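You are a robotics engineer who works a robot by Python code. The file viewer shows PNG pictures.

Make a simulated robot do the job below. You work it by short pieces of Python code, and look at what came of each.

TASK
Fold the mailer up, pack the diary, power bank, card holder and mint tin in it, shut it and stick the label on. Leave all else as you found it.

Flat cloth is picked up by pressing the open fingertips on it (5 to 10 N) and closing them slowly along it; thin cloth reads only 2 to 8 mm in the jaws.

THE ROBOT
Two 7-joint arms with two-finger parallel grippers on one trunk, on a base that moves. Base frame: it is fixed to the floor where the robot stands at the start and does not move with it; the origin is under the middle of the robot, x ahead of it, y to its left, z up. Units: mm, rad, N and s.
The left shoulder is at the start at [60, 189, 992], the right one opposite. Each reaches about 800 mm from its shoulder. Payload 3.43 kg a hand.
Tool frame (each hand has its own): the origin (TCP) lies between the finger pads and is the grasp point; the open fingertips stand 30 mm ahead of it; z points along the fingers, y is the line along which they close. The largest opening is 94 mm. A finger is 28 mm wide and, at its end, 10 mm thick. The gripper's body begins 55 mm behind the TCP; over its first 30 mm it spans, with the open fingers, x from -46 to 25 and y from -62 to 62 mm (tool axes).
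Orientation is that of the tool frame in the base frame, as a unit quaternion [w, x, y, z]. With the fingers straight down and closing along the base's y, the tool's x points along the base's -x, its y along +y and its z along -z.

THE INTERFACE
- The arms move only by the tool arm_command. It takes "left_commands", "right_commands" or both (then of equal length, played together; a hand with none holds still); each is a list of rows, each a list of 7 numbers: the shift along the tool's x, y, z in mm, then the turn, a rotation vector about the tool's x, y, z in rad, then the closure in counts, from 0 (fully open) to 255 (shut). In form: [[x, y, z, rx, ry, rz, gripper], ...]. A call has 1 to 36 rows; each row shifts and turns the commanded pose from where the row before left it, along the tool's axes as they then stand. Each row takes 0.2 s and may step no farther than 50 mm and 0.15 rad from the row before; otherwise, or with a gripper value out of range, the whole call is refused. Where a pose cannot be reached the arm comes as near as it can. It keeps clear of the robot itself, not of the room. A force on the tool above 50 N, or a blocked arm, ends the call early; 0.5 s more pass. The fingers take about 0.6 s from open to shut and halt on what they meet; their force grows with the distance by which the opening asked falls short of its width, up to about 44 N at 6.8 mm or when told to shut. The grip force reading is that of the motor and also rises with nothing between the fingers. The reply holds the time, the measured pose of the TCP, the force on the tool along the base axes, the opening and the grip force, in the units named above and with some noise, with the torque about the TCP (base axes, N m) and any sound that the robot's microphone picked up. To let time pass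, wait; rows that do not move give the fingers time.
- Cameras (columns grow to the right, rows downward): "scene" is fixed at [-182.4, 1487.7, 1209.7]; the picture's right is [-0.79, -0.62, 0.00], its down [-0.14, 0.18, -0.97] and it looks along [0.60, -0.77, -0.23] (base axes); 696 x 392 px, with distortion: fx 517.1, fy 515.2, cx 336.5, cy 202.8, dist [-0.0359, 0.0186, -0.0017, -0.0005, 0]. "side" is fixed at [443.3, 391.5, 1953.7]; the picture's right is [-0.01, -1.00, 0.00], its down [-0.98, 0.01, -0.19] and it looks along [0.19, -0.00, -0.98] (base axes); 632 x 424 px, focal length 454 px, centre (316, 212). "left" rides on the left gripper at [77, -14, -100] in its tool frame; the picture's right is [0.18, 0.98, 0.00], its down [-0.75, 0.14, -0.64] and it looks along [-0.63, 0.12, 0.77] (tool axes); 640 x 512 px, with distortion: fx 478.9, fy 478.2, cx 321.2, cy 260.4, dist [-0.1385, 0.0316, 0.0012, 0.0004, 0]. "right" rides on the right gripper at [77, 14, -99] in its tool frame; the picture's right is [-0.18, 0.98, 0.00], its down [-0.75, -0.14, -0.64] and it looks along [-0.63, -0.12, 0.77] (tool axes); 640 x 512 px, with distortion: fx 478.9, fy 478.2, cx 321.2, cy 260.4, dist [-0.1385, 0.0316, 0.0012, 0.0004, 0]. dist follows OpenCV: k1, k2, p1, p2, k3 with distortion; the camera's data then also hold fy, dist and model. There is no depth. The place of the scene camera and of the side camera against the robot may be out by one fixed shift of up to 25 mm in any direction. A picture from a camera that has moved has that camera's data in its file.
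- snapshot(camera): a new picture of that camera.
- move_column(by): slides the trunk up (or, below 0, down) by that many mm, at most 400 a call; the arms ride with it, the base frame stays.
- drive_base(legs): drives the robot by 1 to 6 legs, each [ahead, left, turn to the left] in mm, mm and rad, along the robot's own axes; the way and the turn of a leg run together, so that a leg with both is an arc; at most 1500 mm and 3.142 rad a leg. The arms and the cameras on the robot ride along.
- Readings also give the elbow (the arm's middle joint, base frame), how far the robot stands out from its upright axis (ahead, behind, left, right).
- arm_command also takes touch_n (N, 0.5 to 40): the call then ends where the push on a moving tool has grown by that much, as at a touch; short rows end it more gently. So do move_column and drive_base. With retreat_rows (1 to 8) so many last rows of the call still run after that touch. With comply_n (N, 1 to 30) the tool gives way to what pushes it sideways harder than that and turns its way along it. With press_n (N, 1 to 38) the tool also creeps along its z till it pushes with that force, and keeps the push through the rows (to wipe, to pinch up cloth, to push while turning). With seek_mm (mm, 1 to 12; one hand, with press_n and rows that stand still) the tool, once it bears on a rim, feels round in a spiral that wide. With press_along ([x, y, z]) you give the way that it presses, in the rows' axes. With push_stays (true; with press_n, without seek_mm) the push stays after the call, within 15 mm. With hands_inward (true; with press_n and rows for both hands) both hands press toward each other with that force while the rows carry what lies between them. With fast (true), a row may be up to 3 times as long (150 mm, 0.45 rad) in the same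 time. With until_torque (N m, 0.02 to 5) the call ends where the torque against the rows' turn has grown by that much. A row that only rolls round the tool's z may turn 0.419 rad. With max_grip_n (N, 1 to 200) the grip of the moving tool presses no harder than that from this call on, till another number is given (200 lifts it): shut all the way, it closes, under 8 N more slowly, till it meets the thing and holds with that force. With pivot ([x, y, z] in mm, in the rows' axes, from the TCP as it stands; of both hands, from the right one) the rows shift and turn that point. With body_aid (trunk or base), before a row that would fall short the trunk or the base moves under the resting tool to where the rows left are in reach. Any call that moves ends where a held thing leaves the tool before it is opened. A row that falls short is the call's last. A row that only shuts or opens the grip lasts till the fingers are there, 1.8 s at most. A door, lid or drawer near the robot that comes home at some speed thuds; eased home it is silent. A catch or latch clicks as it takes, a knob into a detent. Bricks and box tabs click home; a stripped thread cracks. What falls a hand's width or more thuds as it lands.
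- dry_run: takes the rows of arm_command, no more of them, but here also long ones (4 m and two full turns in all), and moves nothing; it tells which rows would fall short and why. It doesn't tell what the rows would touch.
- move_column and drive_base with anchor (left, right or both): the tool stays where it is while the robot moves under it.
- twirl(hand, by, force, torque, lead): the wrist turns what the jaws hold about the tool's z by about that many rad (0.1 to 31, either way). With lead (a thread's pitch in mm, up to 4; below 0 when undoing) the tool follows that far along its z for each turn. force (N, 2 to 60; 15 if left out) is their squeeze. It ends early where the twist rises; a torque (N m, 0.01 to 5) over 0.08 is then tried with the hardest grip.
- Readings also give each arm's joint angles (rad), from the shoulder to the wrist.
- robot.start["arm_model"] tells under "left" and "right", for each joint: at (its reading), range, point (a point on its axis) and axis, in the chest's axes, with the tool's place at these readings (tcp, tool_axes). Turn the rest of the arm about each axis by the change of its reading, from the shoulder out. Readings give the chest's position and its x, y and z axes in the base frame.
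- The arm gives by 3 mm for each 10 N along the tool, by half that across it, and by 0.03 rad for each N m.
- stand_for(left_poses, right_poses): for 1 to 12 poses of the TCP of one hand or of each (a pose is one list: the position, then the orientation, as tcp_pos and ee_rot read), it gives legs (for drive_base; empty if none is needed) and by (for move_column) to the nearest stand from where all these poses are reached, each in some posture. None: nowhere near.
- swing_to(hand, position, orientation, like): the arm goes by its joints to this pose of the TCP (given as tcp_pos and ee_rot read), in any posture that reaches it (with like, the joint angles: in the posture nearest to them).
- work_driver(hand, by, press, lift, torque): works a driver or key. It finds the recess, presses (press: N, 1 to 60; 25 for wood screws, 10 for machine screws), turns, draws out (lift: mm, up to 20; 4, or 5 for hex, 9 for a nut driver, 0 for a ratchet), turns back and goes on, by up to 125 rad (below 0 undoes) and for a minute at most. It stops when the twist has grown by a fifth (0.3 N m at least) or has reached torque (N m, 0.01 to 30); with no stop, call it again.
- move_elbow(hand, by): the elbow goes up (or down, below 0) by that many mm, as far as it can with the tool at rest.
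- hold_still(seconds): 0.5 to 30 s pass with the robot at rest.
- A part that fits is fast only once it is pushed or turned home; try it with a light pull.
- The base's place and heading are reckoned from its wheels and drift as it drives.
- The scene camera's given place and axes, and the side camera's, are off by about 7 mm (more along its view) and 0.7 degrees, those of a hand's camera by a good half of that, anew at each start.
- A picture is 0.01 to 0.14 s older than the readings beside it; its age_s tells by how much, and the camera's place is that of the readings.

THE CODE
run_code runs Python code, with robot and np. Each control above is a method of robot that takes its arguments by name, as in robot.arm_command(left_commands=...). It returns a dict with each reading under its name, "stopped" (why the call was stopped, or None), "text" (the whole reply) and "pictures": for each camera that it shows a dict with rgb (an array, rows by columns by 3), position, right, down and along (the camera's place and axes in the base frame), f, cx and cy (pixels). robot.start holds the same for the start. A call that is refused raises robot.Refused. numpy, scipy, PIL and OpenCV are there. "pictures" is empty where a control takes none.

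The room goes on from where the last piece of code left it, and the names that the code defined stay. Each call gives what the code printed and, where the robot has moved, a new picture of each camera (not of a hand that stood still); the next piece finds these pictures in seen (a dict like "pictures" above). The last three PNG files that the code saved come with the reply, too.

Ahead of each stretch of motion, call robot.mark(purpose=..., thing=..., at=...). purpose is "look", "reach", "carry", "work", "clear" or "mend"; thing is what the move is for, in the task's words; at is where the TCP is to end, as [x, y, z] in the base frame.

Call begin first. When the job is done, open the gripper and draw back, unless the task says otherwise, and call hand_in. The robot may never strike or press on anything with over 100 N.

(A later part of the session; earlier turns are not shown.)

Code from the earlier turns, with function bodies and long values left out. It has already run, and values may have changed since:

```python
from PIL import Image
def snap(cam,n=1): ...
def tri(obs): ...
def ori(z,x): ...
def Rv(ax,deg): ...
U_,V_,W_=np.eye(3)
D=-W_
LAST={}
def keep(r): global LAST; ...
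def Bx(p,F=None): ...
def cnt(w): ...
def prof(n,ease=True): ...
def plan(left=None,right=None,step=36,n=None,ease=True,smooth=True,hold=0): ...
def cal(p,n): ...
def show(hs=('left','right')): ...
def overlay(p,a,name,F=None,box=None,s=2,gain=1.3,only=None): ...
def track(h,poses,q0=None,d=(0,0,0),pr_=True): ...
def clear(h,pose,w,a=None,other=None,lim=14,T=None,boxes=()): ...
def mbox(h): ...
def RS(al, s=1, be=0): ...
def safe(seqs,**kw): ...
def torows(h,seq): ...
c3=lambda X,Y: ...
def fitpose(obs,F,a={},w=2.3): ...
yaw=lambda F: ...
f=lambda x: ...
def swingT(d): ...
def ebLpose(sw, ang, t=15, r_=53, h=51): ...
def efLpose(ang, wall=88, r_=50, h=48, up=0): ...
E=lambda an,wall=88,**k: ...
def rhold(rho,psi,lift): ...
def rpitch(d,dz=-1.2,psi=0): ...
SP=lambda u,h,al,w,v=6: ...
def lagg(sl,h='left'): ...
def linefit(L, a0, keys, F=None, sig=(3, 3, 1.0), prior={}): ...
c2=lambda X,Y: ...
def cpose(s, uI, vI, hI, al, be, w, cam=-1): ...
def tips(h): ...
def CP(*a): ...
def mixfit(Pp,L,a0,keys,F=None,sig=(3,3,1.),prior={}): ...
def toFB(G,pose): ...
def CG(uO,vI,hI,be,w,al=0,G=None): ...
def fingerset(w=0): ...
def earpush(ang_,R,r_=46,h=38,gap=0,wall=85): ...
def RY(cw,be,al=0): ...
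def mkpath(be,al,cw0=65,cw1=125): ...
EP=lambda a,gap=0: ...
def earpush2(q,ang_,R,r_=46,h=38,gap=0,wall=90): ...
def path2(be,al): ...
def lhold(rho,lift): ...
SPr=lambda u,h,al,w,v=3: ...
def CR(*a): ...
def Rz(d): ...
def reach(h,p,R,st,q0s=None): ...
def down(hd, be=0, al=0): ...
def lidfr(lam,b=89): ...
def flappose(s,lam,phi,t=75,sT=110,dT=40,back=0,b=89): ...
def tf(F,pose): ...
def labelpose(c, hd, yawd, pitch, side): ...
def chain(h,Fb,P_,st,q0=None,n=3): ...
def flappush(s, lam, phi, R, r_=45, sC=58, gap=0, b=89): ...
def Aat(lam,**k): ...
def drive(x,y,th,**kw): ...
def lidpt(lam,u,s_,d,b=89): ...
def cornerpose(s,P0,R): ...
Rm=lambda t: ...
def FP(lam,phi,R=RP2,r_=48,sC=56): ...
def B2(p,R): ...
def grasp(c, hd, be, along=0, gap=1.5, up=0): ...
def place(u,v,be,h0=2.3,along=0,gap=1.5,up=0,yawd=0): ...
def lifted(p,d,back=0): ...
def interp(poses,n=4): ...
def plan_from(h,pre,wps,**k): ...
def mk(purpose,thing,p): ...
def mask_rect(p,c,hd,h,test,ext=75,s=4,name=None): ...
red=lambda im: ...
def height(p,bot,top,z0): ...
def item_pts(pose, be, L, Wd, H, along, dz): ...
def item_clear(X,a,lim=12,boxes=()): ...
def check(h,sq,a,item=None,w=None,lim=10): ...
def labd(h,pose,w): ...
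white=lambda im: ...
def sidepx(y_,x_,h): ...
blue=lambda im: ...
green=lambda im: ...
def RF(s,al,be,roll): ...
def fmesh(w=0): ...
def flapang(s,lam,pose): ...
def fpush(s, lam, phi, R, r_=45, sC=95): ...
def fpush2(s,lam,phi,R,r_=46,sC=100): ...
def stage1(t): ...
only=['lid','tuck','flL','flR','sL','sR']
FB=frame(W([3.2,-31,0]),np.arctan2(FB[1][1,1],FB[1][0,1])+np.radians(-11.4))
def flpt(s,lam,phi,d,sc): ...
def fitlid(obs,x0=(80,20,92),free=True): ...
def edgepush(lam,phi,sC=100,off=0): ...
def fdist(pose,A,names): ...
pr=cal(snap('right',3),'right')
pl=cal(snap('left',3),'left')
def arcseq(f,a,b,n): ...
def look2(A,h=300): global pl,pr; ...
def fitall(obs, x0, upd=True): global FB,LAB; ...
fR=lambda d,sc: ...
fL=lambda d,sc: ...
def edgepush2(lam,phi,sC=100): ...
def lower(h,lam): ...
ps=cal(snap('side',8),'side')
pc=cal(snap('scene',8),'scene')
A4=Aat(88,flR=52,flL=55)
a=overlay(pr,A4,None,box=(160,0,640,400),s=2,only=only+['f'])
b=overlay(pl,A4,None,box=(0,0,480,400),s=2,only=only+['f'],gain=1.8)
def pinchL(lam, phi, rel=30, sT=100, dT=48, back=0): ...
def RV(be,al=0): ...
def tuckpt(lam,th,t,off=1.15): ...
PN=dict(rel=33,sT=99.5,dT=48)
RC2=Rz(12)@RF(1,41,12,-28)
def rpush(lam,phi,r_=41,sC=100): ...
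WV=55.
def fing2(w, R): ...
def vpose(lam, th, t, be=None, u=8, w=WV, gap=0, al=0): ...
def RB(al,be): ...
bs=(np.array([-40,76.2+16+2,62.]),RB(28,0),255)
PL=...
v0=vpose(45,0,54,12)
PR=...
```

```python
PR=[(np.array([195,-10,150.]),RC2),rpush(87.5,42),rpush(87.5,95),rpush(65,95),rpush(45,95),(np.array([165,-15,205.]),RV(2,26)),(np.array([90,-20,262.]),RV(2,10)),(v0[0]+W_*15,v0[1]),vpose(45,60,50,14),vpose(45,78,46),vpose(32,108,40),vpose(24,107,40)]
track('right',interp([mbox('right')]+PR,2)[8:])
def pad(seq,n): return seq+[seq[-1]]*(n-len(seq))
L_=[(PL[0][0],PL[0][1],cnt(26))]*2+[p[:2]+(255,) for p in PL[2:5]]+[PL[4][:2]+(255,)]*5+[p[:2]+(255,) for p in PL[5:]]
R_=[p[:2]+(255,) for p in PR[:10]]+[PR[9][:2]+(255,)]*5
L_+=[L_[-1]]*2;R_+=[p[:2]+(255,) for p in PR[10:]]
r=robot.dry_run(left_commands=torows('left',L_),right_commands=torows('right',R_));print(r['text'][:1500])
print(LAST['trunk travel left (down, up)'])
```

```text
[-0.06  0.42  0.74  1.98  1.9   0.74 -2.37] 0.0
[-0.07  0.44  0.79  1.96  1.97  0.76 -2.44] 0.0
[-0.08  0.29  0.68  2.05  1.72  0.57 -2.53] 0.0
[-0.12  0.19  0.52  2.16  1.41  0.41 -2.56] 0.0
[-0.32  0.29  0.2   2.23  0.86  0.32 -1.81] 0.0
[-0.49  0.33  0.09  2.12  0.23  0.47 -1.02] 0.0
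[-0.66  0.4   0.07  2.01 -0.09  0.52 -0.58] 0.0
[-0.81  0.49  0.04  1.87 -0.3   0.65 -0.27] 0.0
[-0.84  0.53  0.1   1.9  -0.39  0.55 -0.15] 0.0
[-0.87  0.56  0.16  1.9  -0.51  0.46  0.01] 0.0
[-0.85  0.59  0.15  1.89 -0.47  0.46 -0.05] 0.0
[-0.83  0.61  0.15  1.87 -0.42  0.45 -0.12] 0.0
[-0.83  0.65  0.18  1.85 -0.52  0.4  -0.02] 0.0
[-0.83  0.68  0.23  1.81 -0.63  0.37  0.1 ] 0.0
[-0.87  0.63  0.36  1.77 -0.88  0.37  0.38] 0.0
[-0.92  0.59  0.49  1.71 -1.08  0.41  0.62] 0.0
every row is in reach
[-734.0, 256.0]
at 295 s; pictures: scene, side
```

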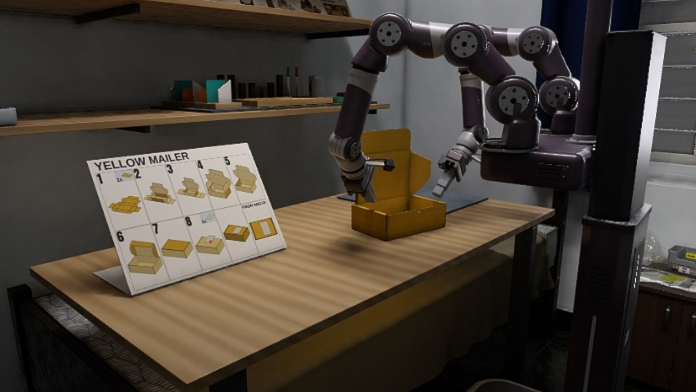

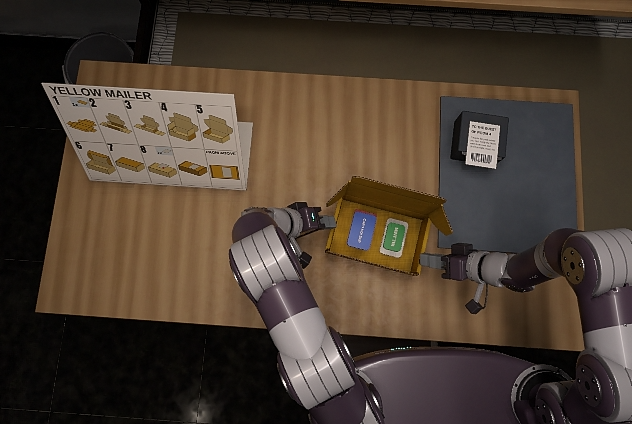

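```python
A4=Aat(87.5,flR=53,flL=56)
preL=pinchL(87.5,56,back=34,**PN)+(cnt(26),);preR=rpush(87.5,38)
print(preL[0],preR[0],flapang(1,87.5,preR))
sq=plan(left=[(np.array([-160,-32,195.]),Rz(-25)@RS(12,-1,28),cnt(15)),preL],right=[(np.array([185,-22,150.]),RC2,255),(np.array([196,30,176.]),RC2,255),preR],step=34)
check('left',sq['left'],A4,lim=12);check('right',sq['right'],A4,lim=12)
mk('mend','mailer',pinchL(87.5,56,**PN)[0]);r=safe(sq)
look2(A4,340)
```

```text
[-151.3329895    -0.43870878  223.87177485] [153.98051532  62.51079192 194.59999208] (np.float64(38.0), 41, 100, [14.0, 10.0, 27.0])
[-139.  -21.  128.] 254 [ 0.47  0.74  0.45  1.66 -2.11 -0.86  1.95] 0.0 []
[-143.  -23.  130.] 251 [ 0.47  0.73  0.46  1.66 -2.13 -0.85  1.89] 0.0 []
[-148.  -26.  134.] 247 [ 0.48  0.7   0.46  1.67 -2.15 -0.83  1.81] 0.0 []
[-152.  -28.  139.] 242 [ 0.48  0.67  0.47  1.68 -2.17 -0.81  1.72] 0.0 []
[-155.  -29.  146.] 238 [ 0.48  0.63  0.48  1.69 -2.18 -0.79  1.64] 0.0 []
[-157.  -31.  153.] 234 [ 0.47  0.59  0.49  1.71 -2.19 -0.76  1.55] 0.0 []
[-159.  -31.  161.] 230 [ 0.47  0.54  0.51  1.73 -2.19 -0.74  1.46] 0.0 []
[-159.  -32.  169.] 226 [ 0.46  0.49  0.52  1.74 -2.2  -0.72  1.37] 0.0 []
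[-160.  -32.  178.] 222 [ 0.46  0.45  0.53  1.76 -2.2  -0.7   1.28] 0.0 []
[-160.  -32.  188.] 217 [ 0.45  0.4   0.55  1.78 -2.19 -0.68  1.19] 0.0 []
[-160.  -31.  197.] 211 [ 0.45  0.34  0.57  1.8  -2.16 -0.66  1.08] 0.0 []
[-157.  -19.  210.] 198 [ 0.43  0.26  0.63  1.8  -2.04 -0.63  0.93] 0.0 []
[-153.   -6.  219.] 189 [ 0.4   0.22  0.66  1.79 -1.96 -0.61  0.85] 0.0 []
[-151.   -0.  224.] 184 [ 0.39  0.2   0.68  1.79 -1.92 -0.61  0.81] 0.0 []
[135. -41. 115.] 255 [-0.08  0.5   0.77  2.    2.05  0.79 -2.19] 0.0 []
[143. -41. 119.] 255 [-0.04  0.48  0.78  2.01  2.01  0.79 -2.24] 0.0 []
[155. -39. 125.] 255 [ 0.    0.46  0.78  2.02  1.96  0.78 -2.29] 0.0 []
[165. -36. 131.] 255 [ 0.05  0.43  0.77  2.04  1.9   0.77 -2.33] 0.0 []
[173. -32. 137.] 255 [ 0.09  0.42  0.76  2.05  1.84  0.76 -2.37] 0.0 []
[180. -27. 144.] 255 [ 0.12  0.4   0.74  2.05  1.78  0.75 -2.39] 0.0 []
[186. -21. 151.] 255 [ 0.15  0.39  0.72  2.06  1.73  0.74 -2.4 ] 0.0 []
[191.  -7. 159.] 255 [ 0.17  0.4   0.66  2.05  1.65  0.74 -2.32] 0.0 []
[194.  13. 168.] 255 [ 0.19  0.42  0.59  2.03  1.55  0.74 -2.22] 0.0 []
[196.  30. 176.] 255 [ 0.2   0.44  0.54  2.    1.48  0.74 -2.14] 0.0 []
[190.  42. 183.] 255 [ 0.18  0.46  0.5   1.98  1.44  0.74 -2.07] 0.0 []
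[175.  53. 189.] 255 [ 0.14  0.47  0.47  1.95  1.44  0.74 -2.  ] 0.0 []
[161.  60. 193.] 255 [ 0.1   0.48  0.45  1.93  1.44  0.73 -1.95] 0.0 []
[154.  63. 195.] 255 [ 0.08  0.48  0.44  1.92  1.44  0.73 -1.93] 0.0 ['f+/flR 10']
None | time: 299.2
left tcp [-150.3   -0.9  222.9] off [ 1.1 -0.5 -0.9] [0.2 0.4 0.3] F [ 0.8 -0.1 -0.6] T [ 0.    0.02 -0.01] w 26.2 g 0.0
right tcp [153.5  62.4 193.1] off [-0.5 -0.1 -1.5] [ 0.1  0.1 -0.2] F [-0.4  0.4  0.8] T [ 0.01  0.   -0.01] w 0.0 g 8.3
at 299 s; pictures: scene, right, left, side, a.png
```

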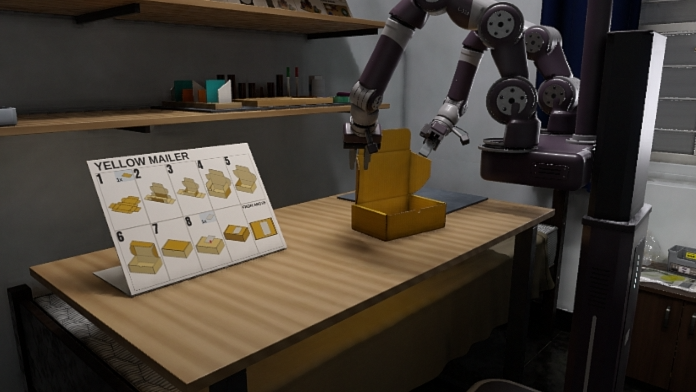

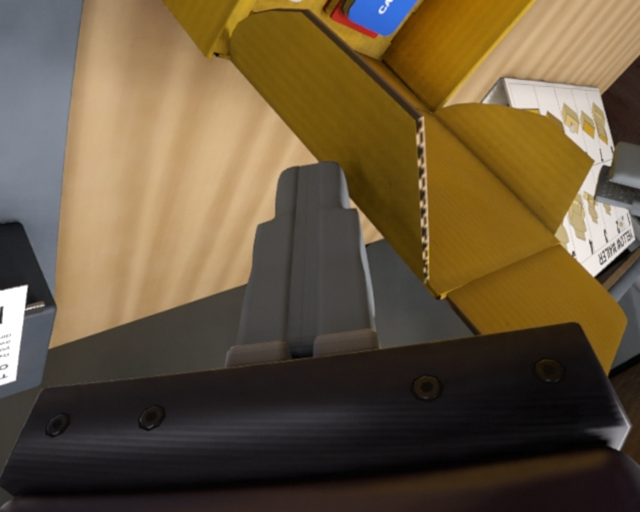

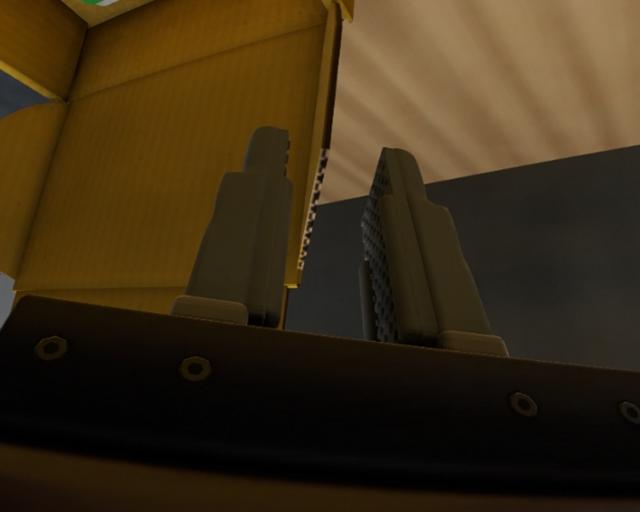

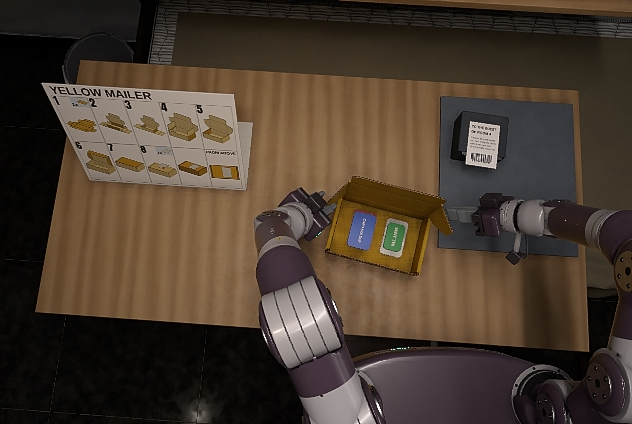

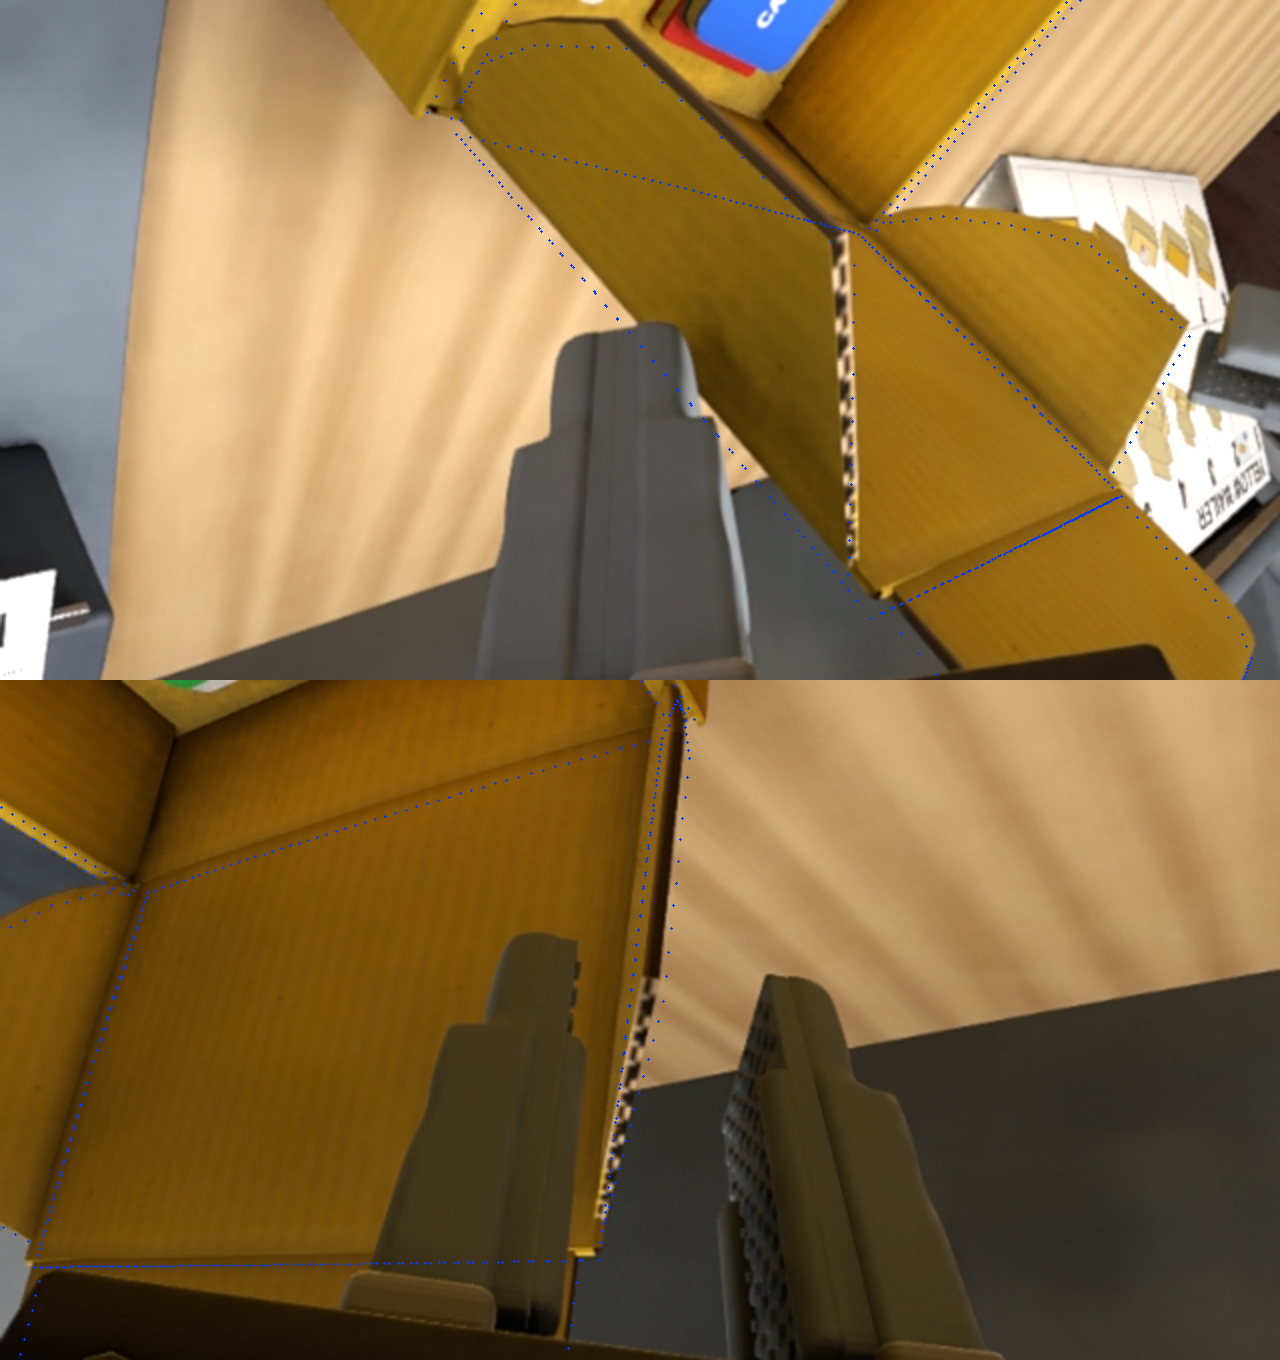

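```python
X,res=tri([(pl,*c2(652,298)),(pr,*c2(1188,324))]);print('flap corner',Bx(X).round(1),res,flpt(-1,87.5,56,63,115.7).round(1))
X,res=tri([(pl,*c2(598,572)),(pr,*c2(1123,495))]);print('lid corner L',Bx(X).round(1),res,flpt(-1,87.5,56,0,144.2).round(1))
X,res=tri([(pl,*c2(28,583)),(pr,*c2(879,597))]);print('lid corner R',Bx(X).round(1),res,flpt(1,87.5,56,0,144.2).round(1))
X,res=tri([(pl,*c2(601,537)),(pr,*c2(1110,468))]);print('flap root',Bx(X).round(1),res,flpt(-1,87.5,56,0,137.7).round(1))
x=fitall([(pr,[117.2,75,75],c2(419,116)),(pr,fR(63,115.7),c2(839,234)),(pr,fR(63,64.7),c2(613,21)),(pr,fL(63,115.7),c2(1188,324)),(pr,fL(0,144.2),c2(1123,495)),(pr,fR(0,144.2),c2(879,597)),
 (pl,[-117.2,75,75],c2(704,44)),(pl,[107.95,72.45,2.3],c2(176,57)),(pl,fL(63,115.7),c2(652,298)),(pl,fL(0,144.2),c2(598,572)),(pl,fR(0,144.2),c2(28,583))],(87.5,53,56))
```

```text
flap corner [-139.1   15.   184.9] [array([-0.2, -0.8]), array([0.1, 0.3])] [-140.2   17.6  187.2]
lid corner L [-105.1   67.7  218.3] [array([0. , 2.1]), array([-0.6, -1.1])] [-105.    68.6  217.9]
lid corner R [104.5  65.4 217.6] [array([-0. , -1.1]), array([0.9, 1.8])] [105.   68.6 217.9]
flap root [-106.    65.3  209.6] [array([-0.1, -1.6]), array([0.4, 0.9])] [-105.    68.9  211.4]
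[-0.3 -1.1 -0.6 86.7 49.9 57.9] [-0.3  0.1  1.1  1.1  0.1  1.4  0.8  1.7 -0.1 -1.9  0.7  0.4 -0.2  1.2
  2.5 -2.  -0.4  1.2 -0.8  0.2 -1.5 -0.8]
at 299 s; pictures: none, as the robot has not moved
```

```python
OL=np.array([-1.1,.5,-.6])
def pL(lam,phi,back=0,g=255):
    p,R=pinchL(lam,phi,back=back,**PN);return p+OL,R,g
sq={'left':[pL(86.7,58,22,cnt(26)),pL(86.7,58,8,cnt(26)),pL(86.7,58,0,cnt(26)),pL(86.7,58,0,cnt(26)),pL(86.7,58,0,255)]}
mk('reach','mailer',sq['left'][-1][0]);r=safe(sq,max_grip_n=36)
look2(Aat(86.7,flR=50,flL=58),340)
```

```text
None | time: 301.1
left tcp [-140.    13.   194.3] off [ 0.2 -0.8 -0.2] [-0.   0.2 -0. ] Fm [ 0.   0.1 -0.2] T [-0.06 -0.22  0.02] w 1.8 g 33.8
at 301 s; pictures: scene, left, side, a.png
```

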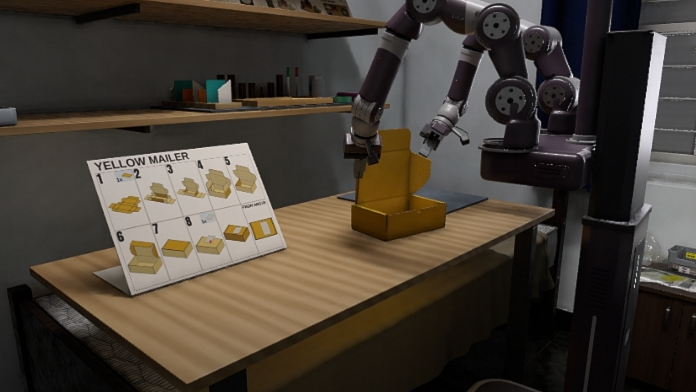

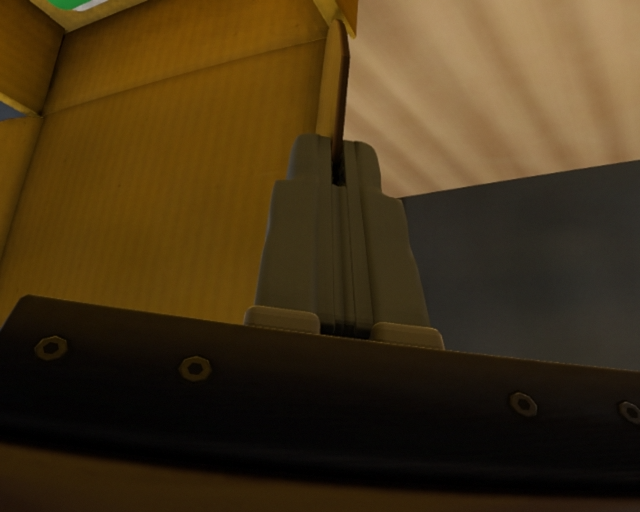

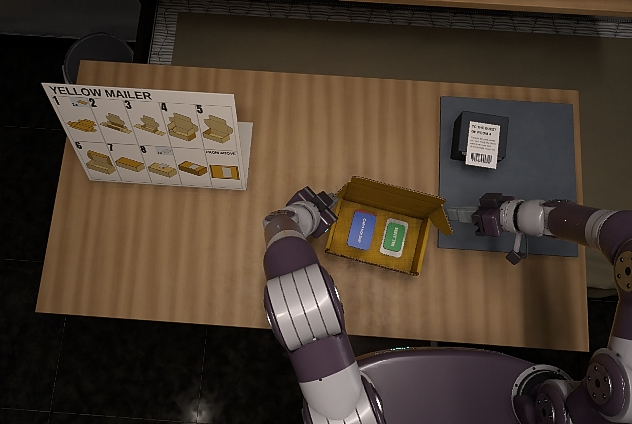

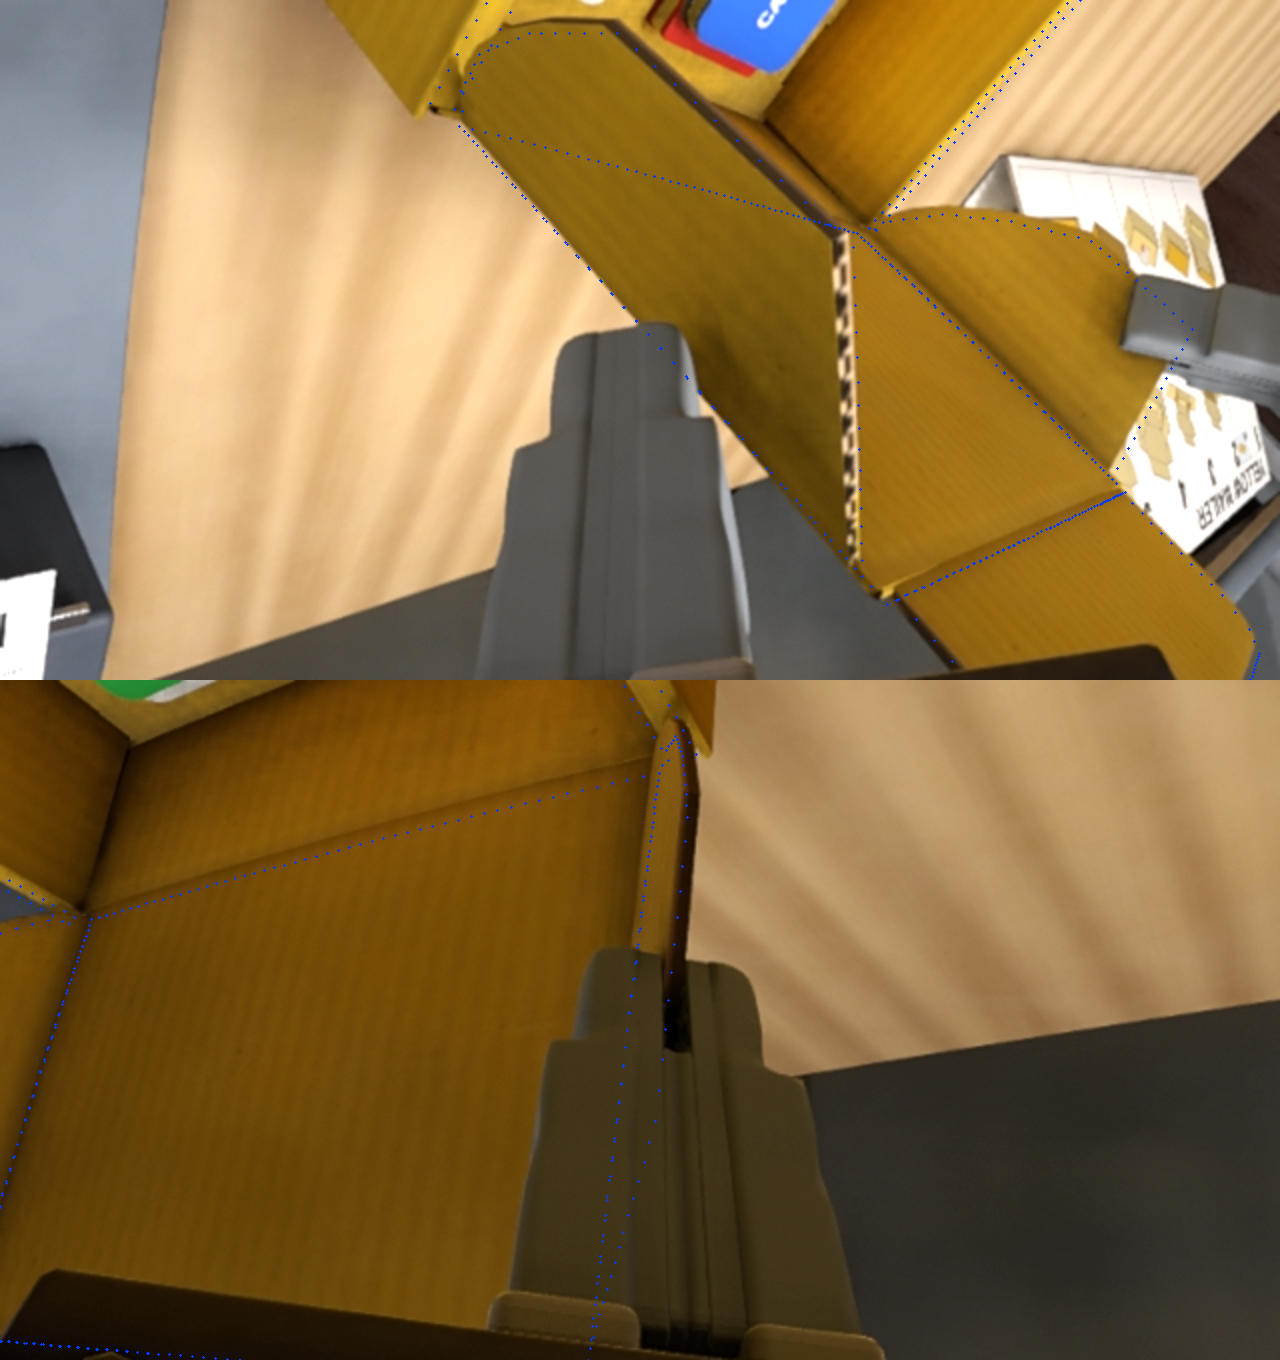

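```python
tt=prof(8)
sq={'left':[pL(86.7,58+(94-58)*t) for t in tt],'right':[rpush(86.7,40+(94-40)*t) for t in tt]}
print([flapang(1,86.7,s) for s in sq['right']])
mk('work','mailer',sq['left'][-1][0]);r=safe(sq)
look2(Aat(86.7,flR=94,flL=94),340)
```

```text
[(np.float64(43.0), 41, 100, [14.0, 10.0, 27.0]), (np.float64(49.0), 41, 100, [14.0, 9.0, 28.0]), (np.float64(58.0), 41, 100, [-14.0, 9.0, 28.0]), (np.float64(67.0), 41, 100, [-14.0, 9.0, 28.0]), (np.float64(76.0), 41, 100, [-14.0, 9.0, 28.0]), (np.float64(85.0), 41, 100, [-14.0, 9.0, 28.0]), (np.float64(91.0), 41, 100, [-14.0, 9.0, 28.0]), (np.float64(94.0), 41, 100, [-14.0, 9.0, 28.0])]
None | time: 303.1
left tcp [-103.4    3.6  193.7] off [-1.8 -0.5 -0.3] [0.6 0.1 0.3] F [-1.9  0.2  3.2] T [0.13 0.06 0.13] w 1.7 g 32.8
right tcp [134.3  21.6 182. ] off [ 0.1 -2.4  0.7] [-0.  -0.1  0.1] F [ 1.8 -1.3 -0.7] T [-0.   -0.03  0.04] w 0.0 g 8.2
at 303 s; pictures: scene, right, left, side, a.png
```

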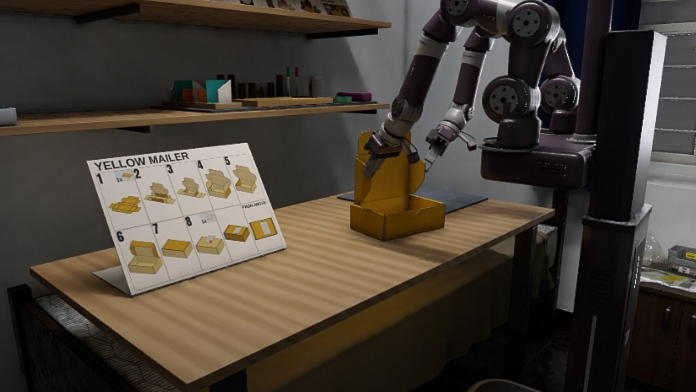

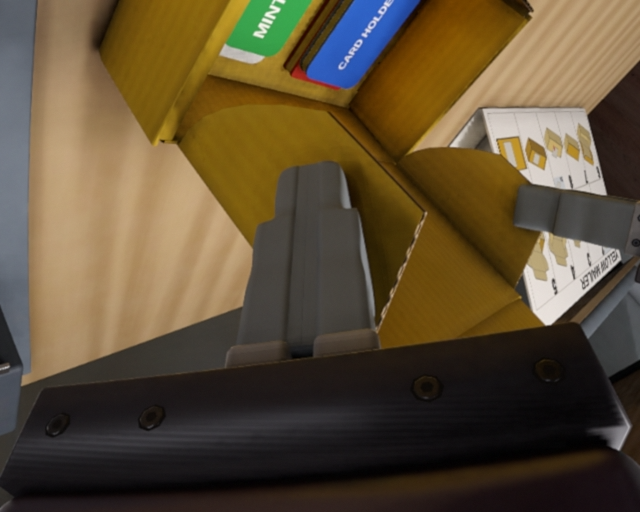

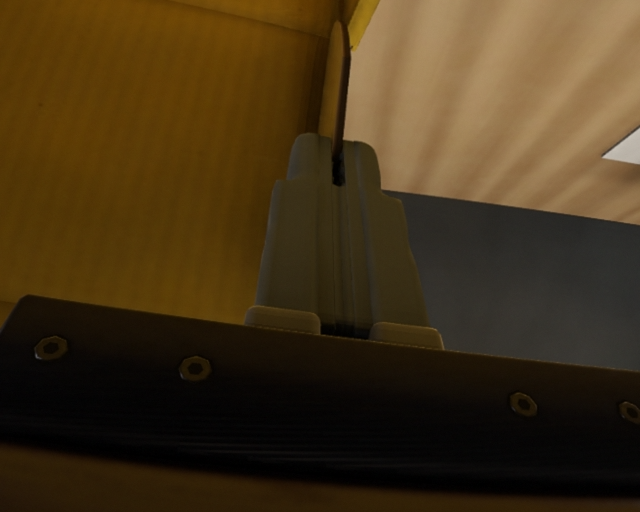

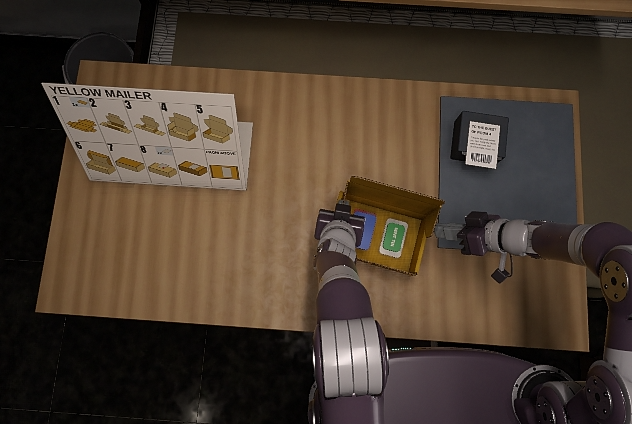

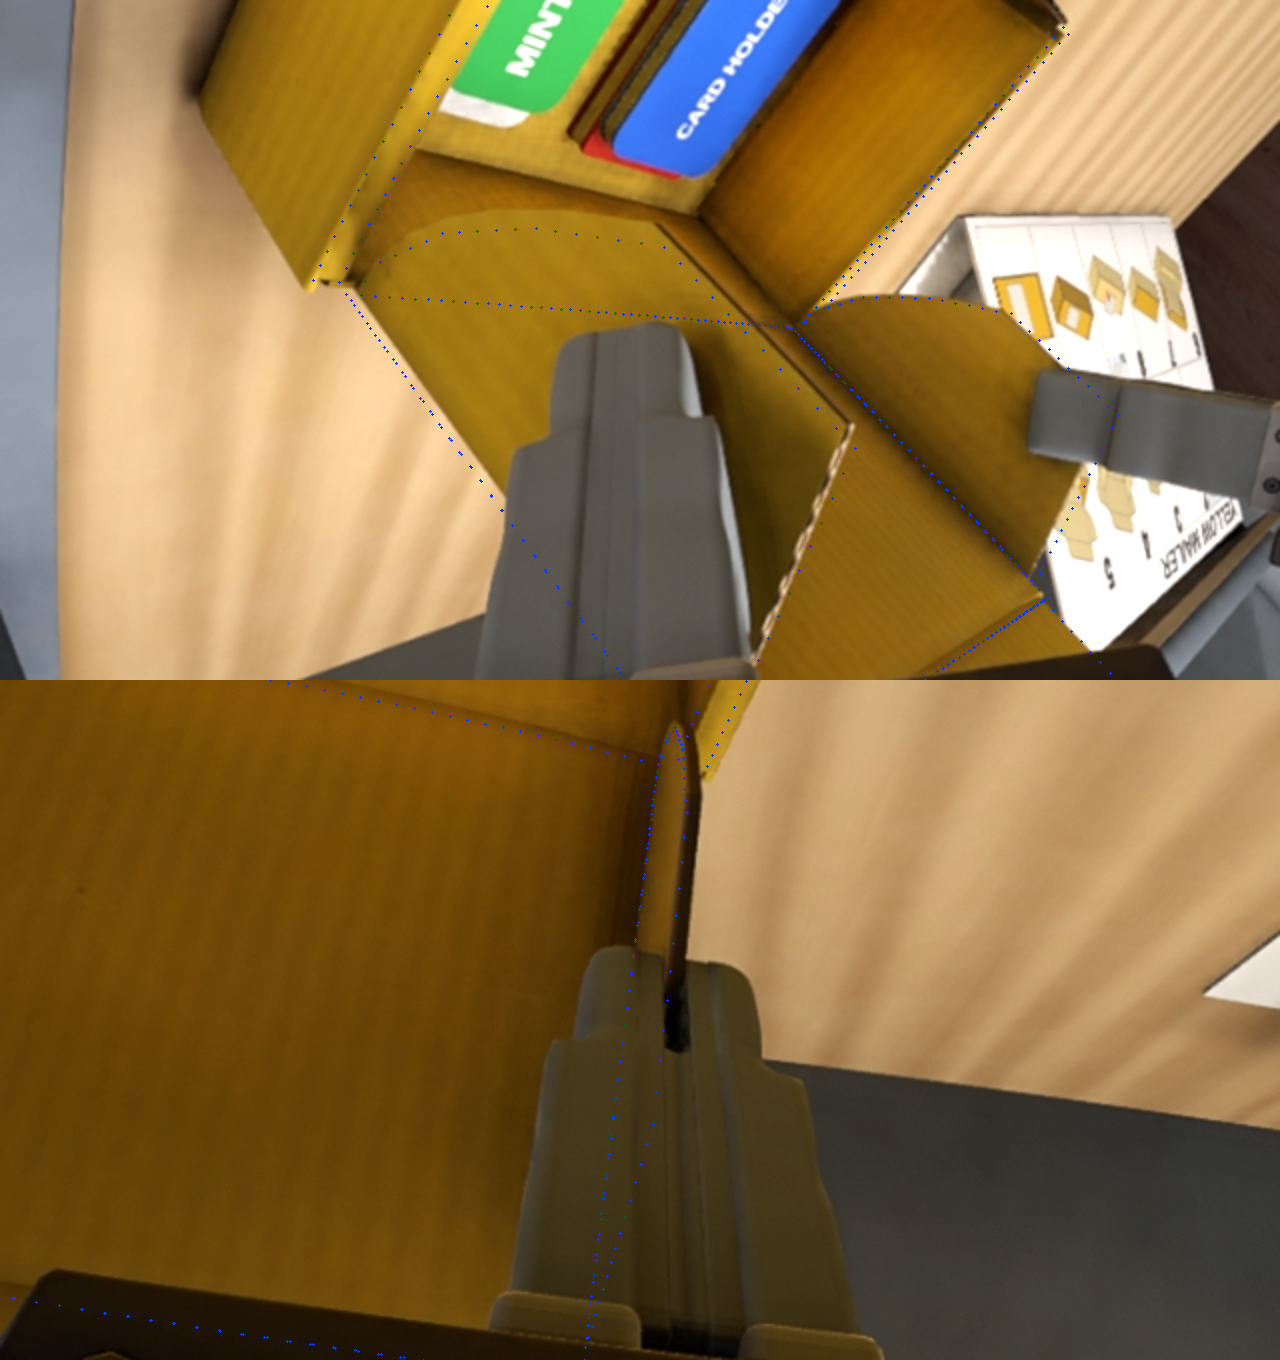

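```python
ls=[86.7+(60-86.7)*t for t in prof(7)]
sq={'left':[pL(l,94) for l in ls],'right':[rpush(l,94) for l in ls]}
mk('work','mailer',pL(45,94)[0]);r=safe(sq)
look2(Aat(60,flR=94,flL=94),340)
```

```text
None | time: 304.9
left tcp [-100.8  -44.1  149.2] off [ 0.8 -1.5  0.1] [0.7 0.2 0.1] F [-1.5 -0.3  2.6] T [ 0.26 -0.03  0.02] w 1.7 g 33.2
right tcp [136.1 -14.5 150.9] off [1.9 0.4 0.9] [ 0.1  0.1 -0.2] F [0.3 1.2 0.7] T [-0.01  0.01 -0.03] w 0.0 g 8.0
at 305 s; pictures: scene, right, left, side, a.png
```

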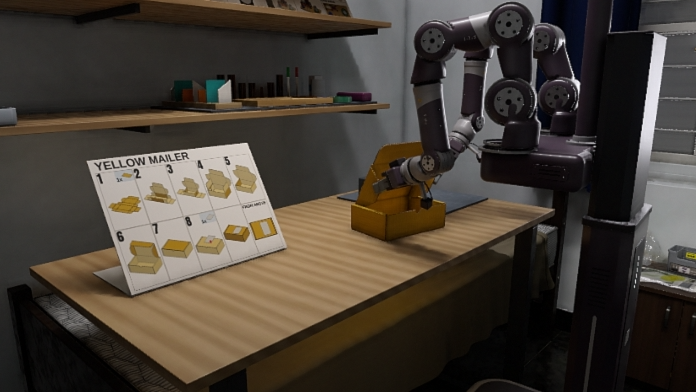

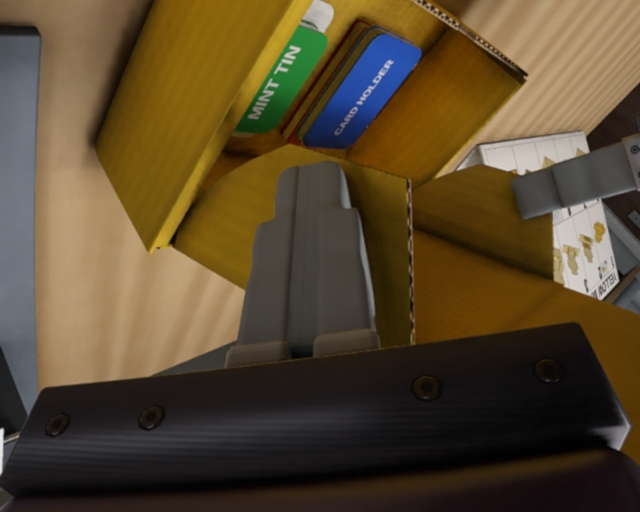

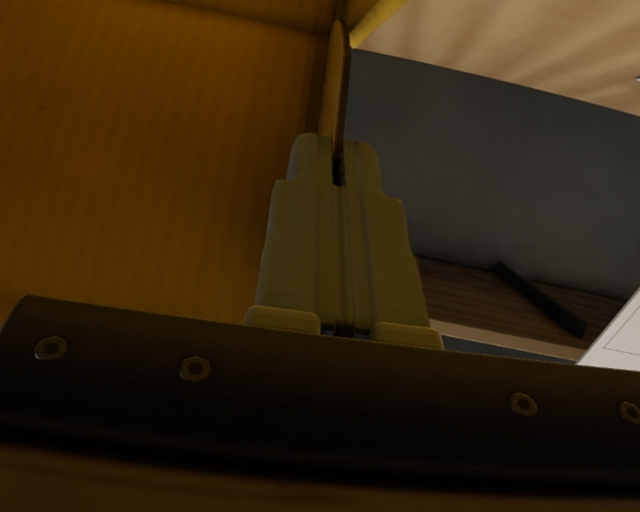

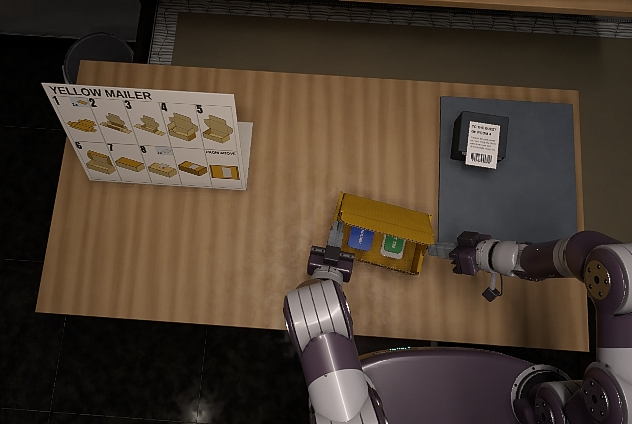

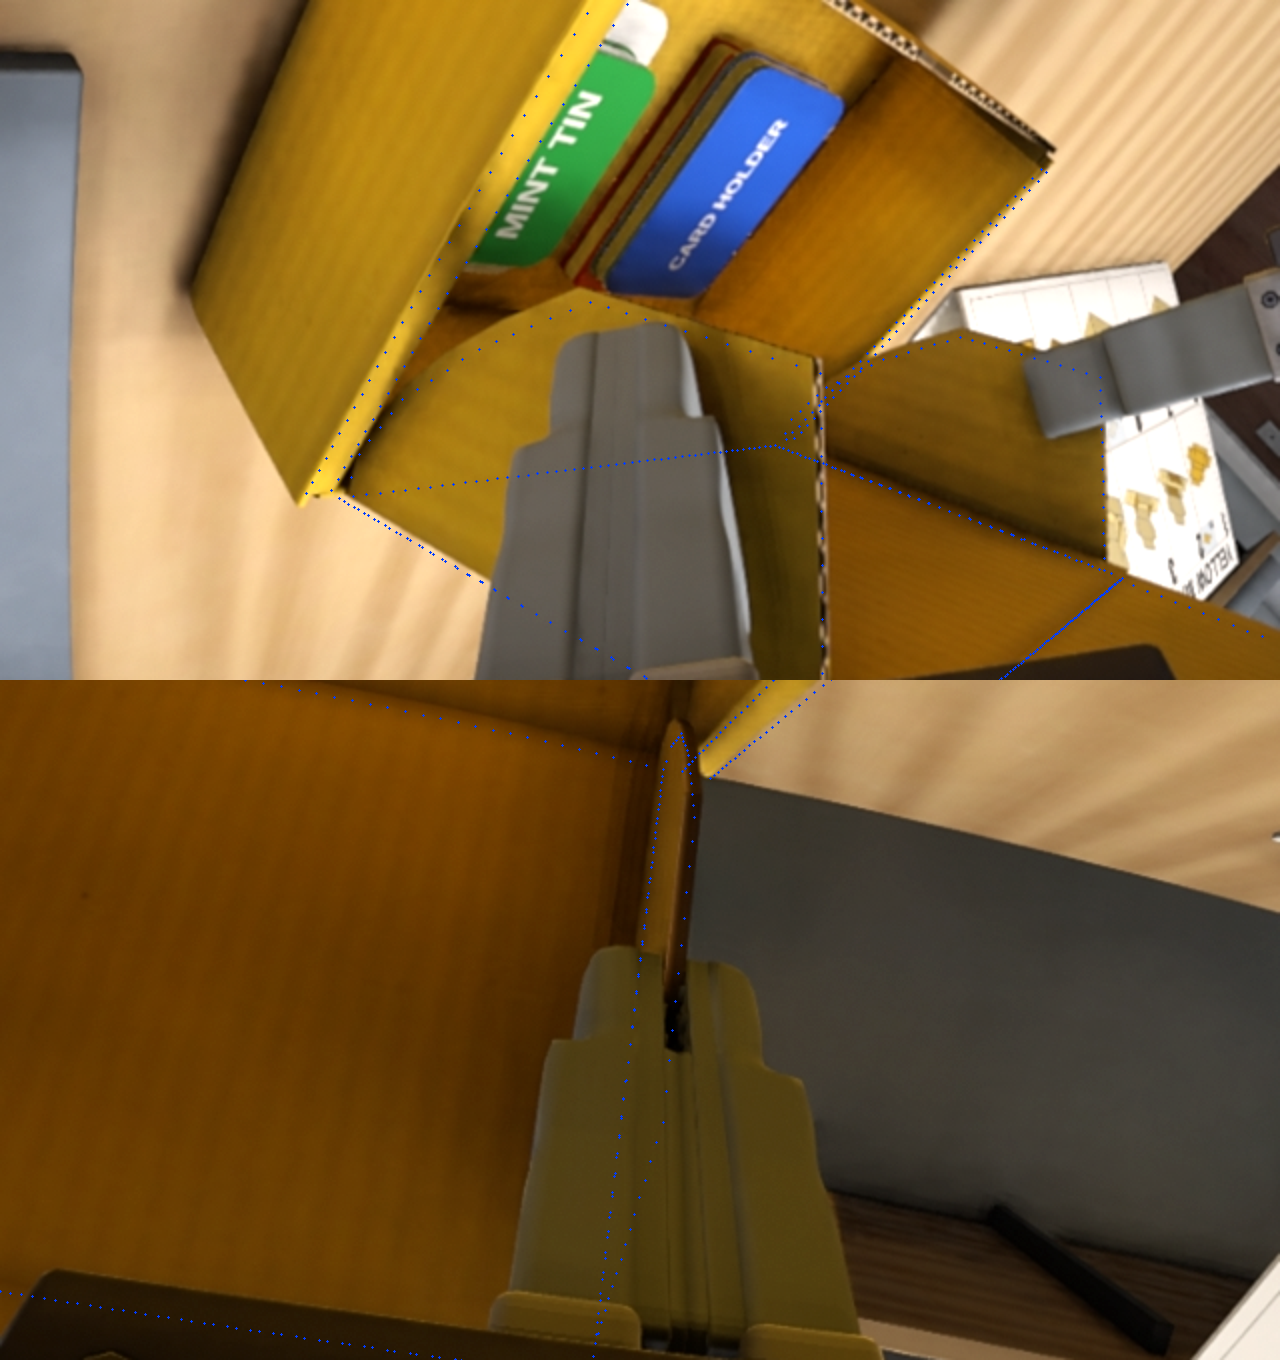

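```python
ls=[60+(44-60)*t for t in prof(5)]
sq={'left':[pL(l,93) for l in ls],'right':[rpush(l,94) for l in ls]}
print(clear('left',sq['left'][-1],2,Aat(44,flL=93,flR=94),lim=30),fdist(sq['right'][-1],Aat(44),['sR']))
r=safe(sq)
look2(Aat(44,flR=94,flL=93),340)
r=keep(robot.hold_still(seconds=0.5));show()
```

```text
['f+/f 27', 'f+/efL 22', 'f+/flL 2', 'f+/oL 19', 'f+/sL 18', 'f+/iL 19', 'f-/f 28', 'f-/efL 25', 'f-/flL 0', 'f-/oL 24', 'f-/sL 20', 'f-/iL 20', 'cam/table 29'] [19]
None | time: 306.2
left tcp [-100.9  -60.9  112.9] off [ 1.9 -1.9 -0.7] [0.9 0.4 0.1] F [-0.8 -1.2  3.2] T [0.24 0.04 0.  ] w 1.7 g 32.7
right tcp [133.9 -30.3 125.2] off [-0.3 -0.5  1.4] [-0.  -0.2 -0. ] F [1.9 0.6 0.5] T [-0.01 -0.05 -0.04] w 0.0 g 7.6
left tcp [-100.8  -60.8  113. ] off [ 2.  -1.9 -0.6] [0.7 0.3 0.1] Fm [-1.2 -0.3  3.2] T [ 0.24 -0.06  0.05] w 1.7 g 32.7
right tcp [134.4 -30.5 125.2] off [ 0.2 -0.7  1.4] [ 0.1 -0.   0.1] Fm [1.3 1.3 0.3] T [ 0.02 -0.01 -0.07] w 0.0 g 8.0
at 307 s; pictures: scene, right, left, side, a.png
```

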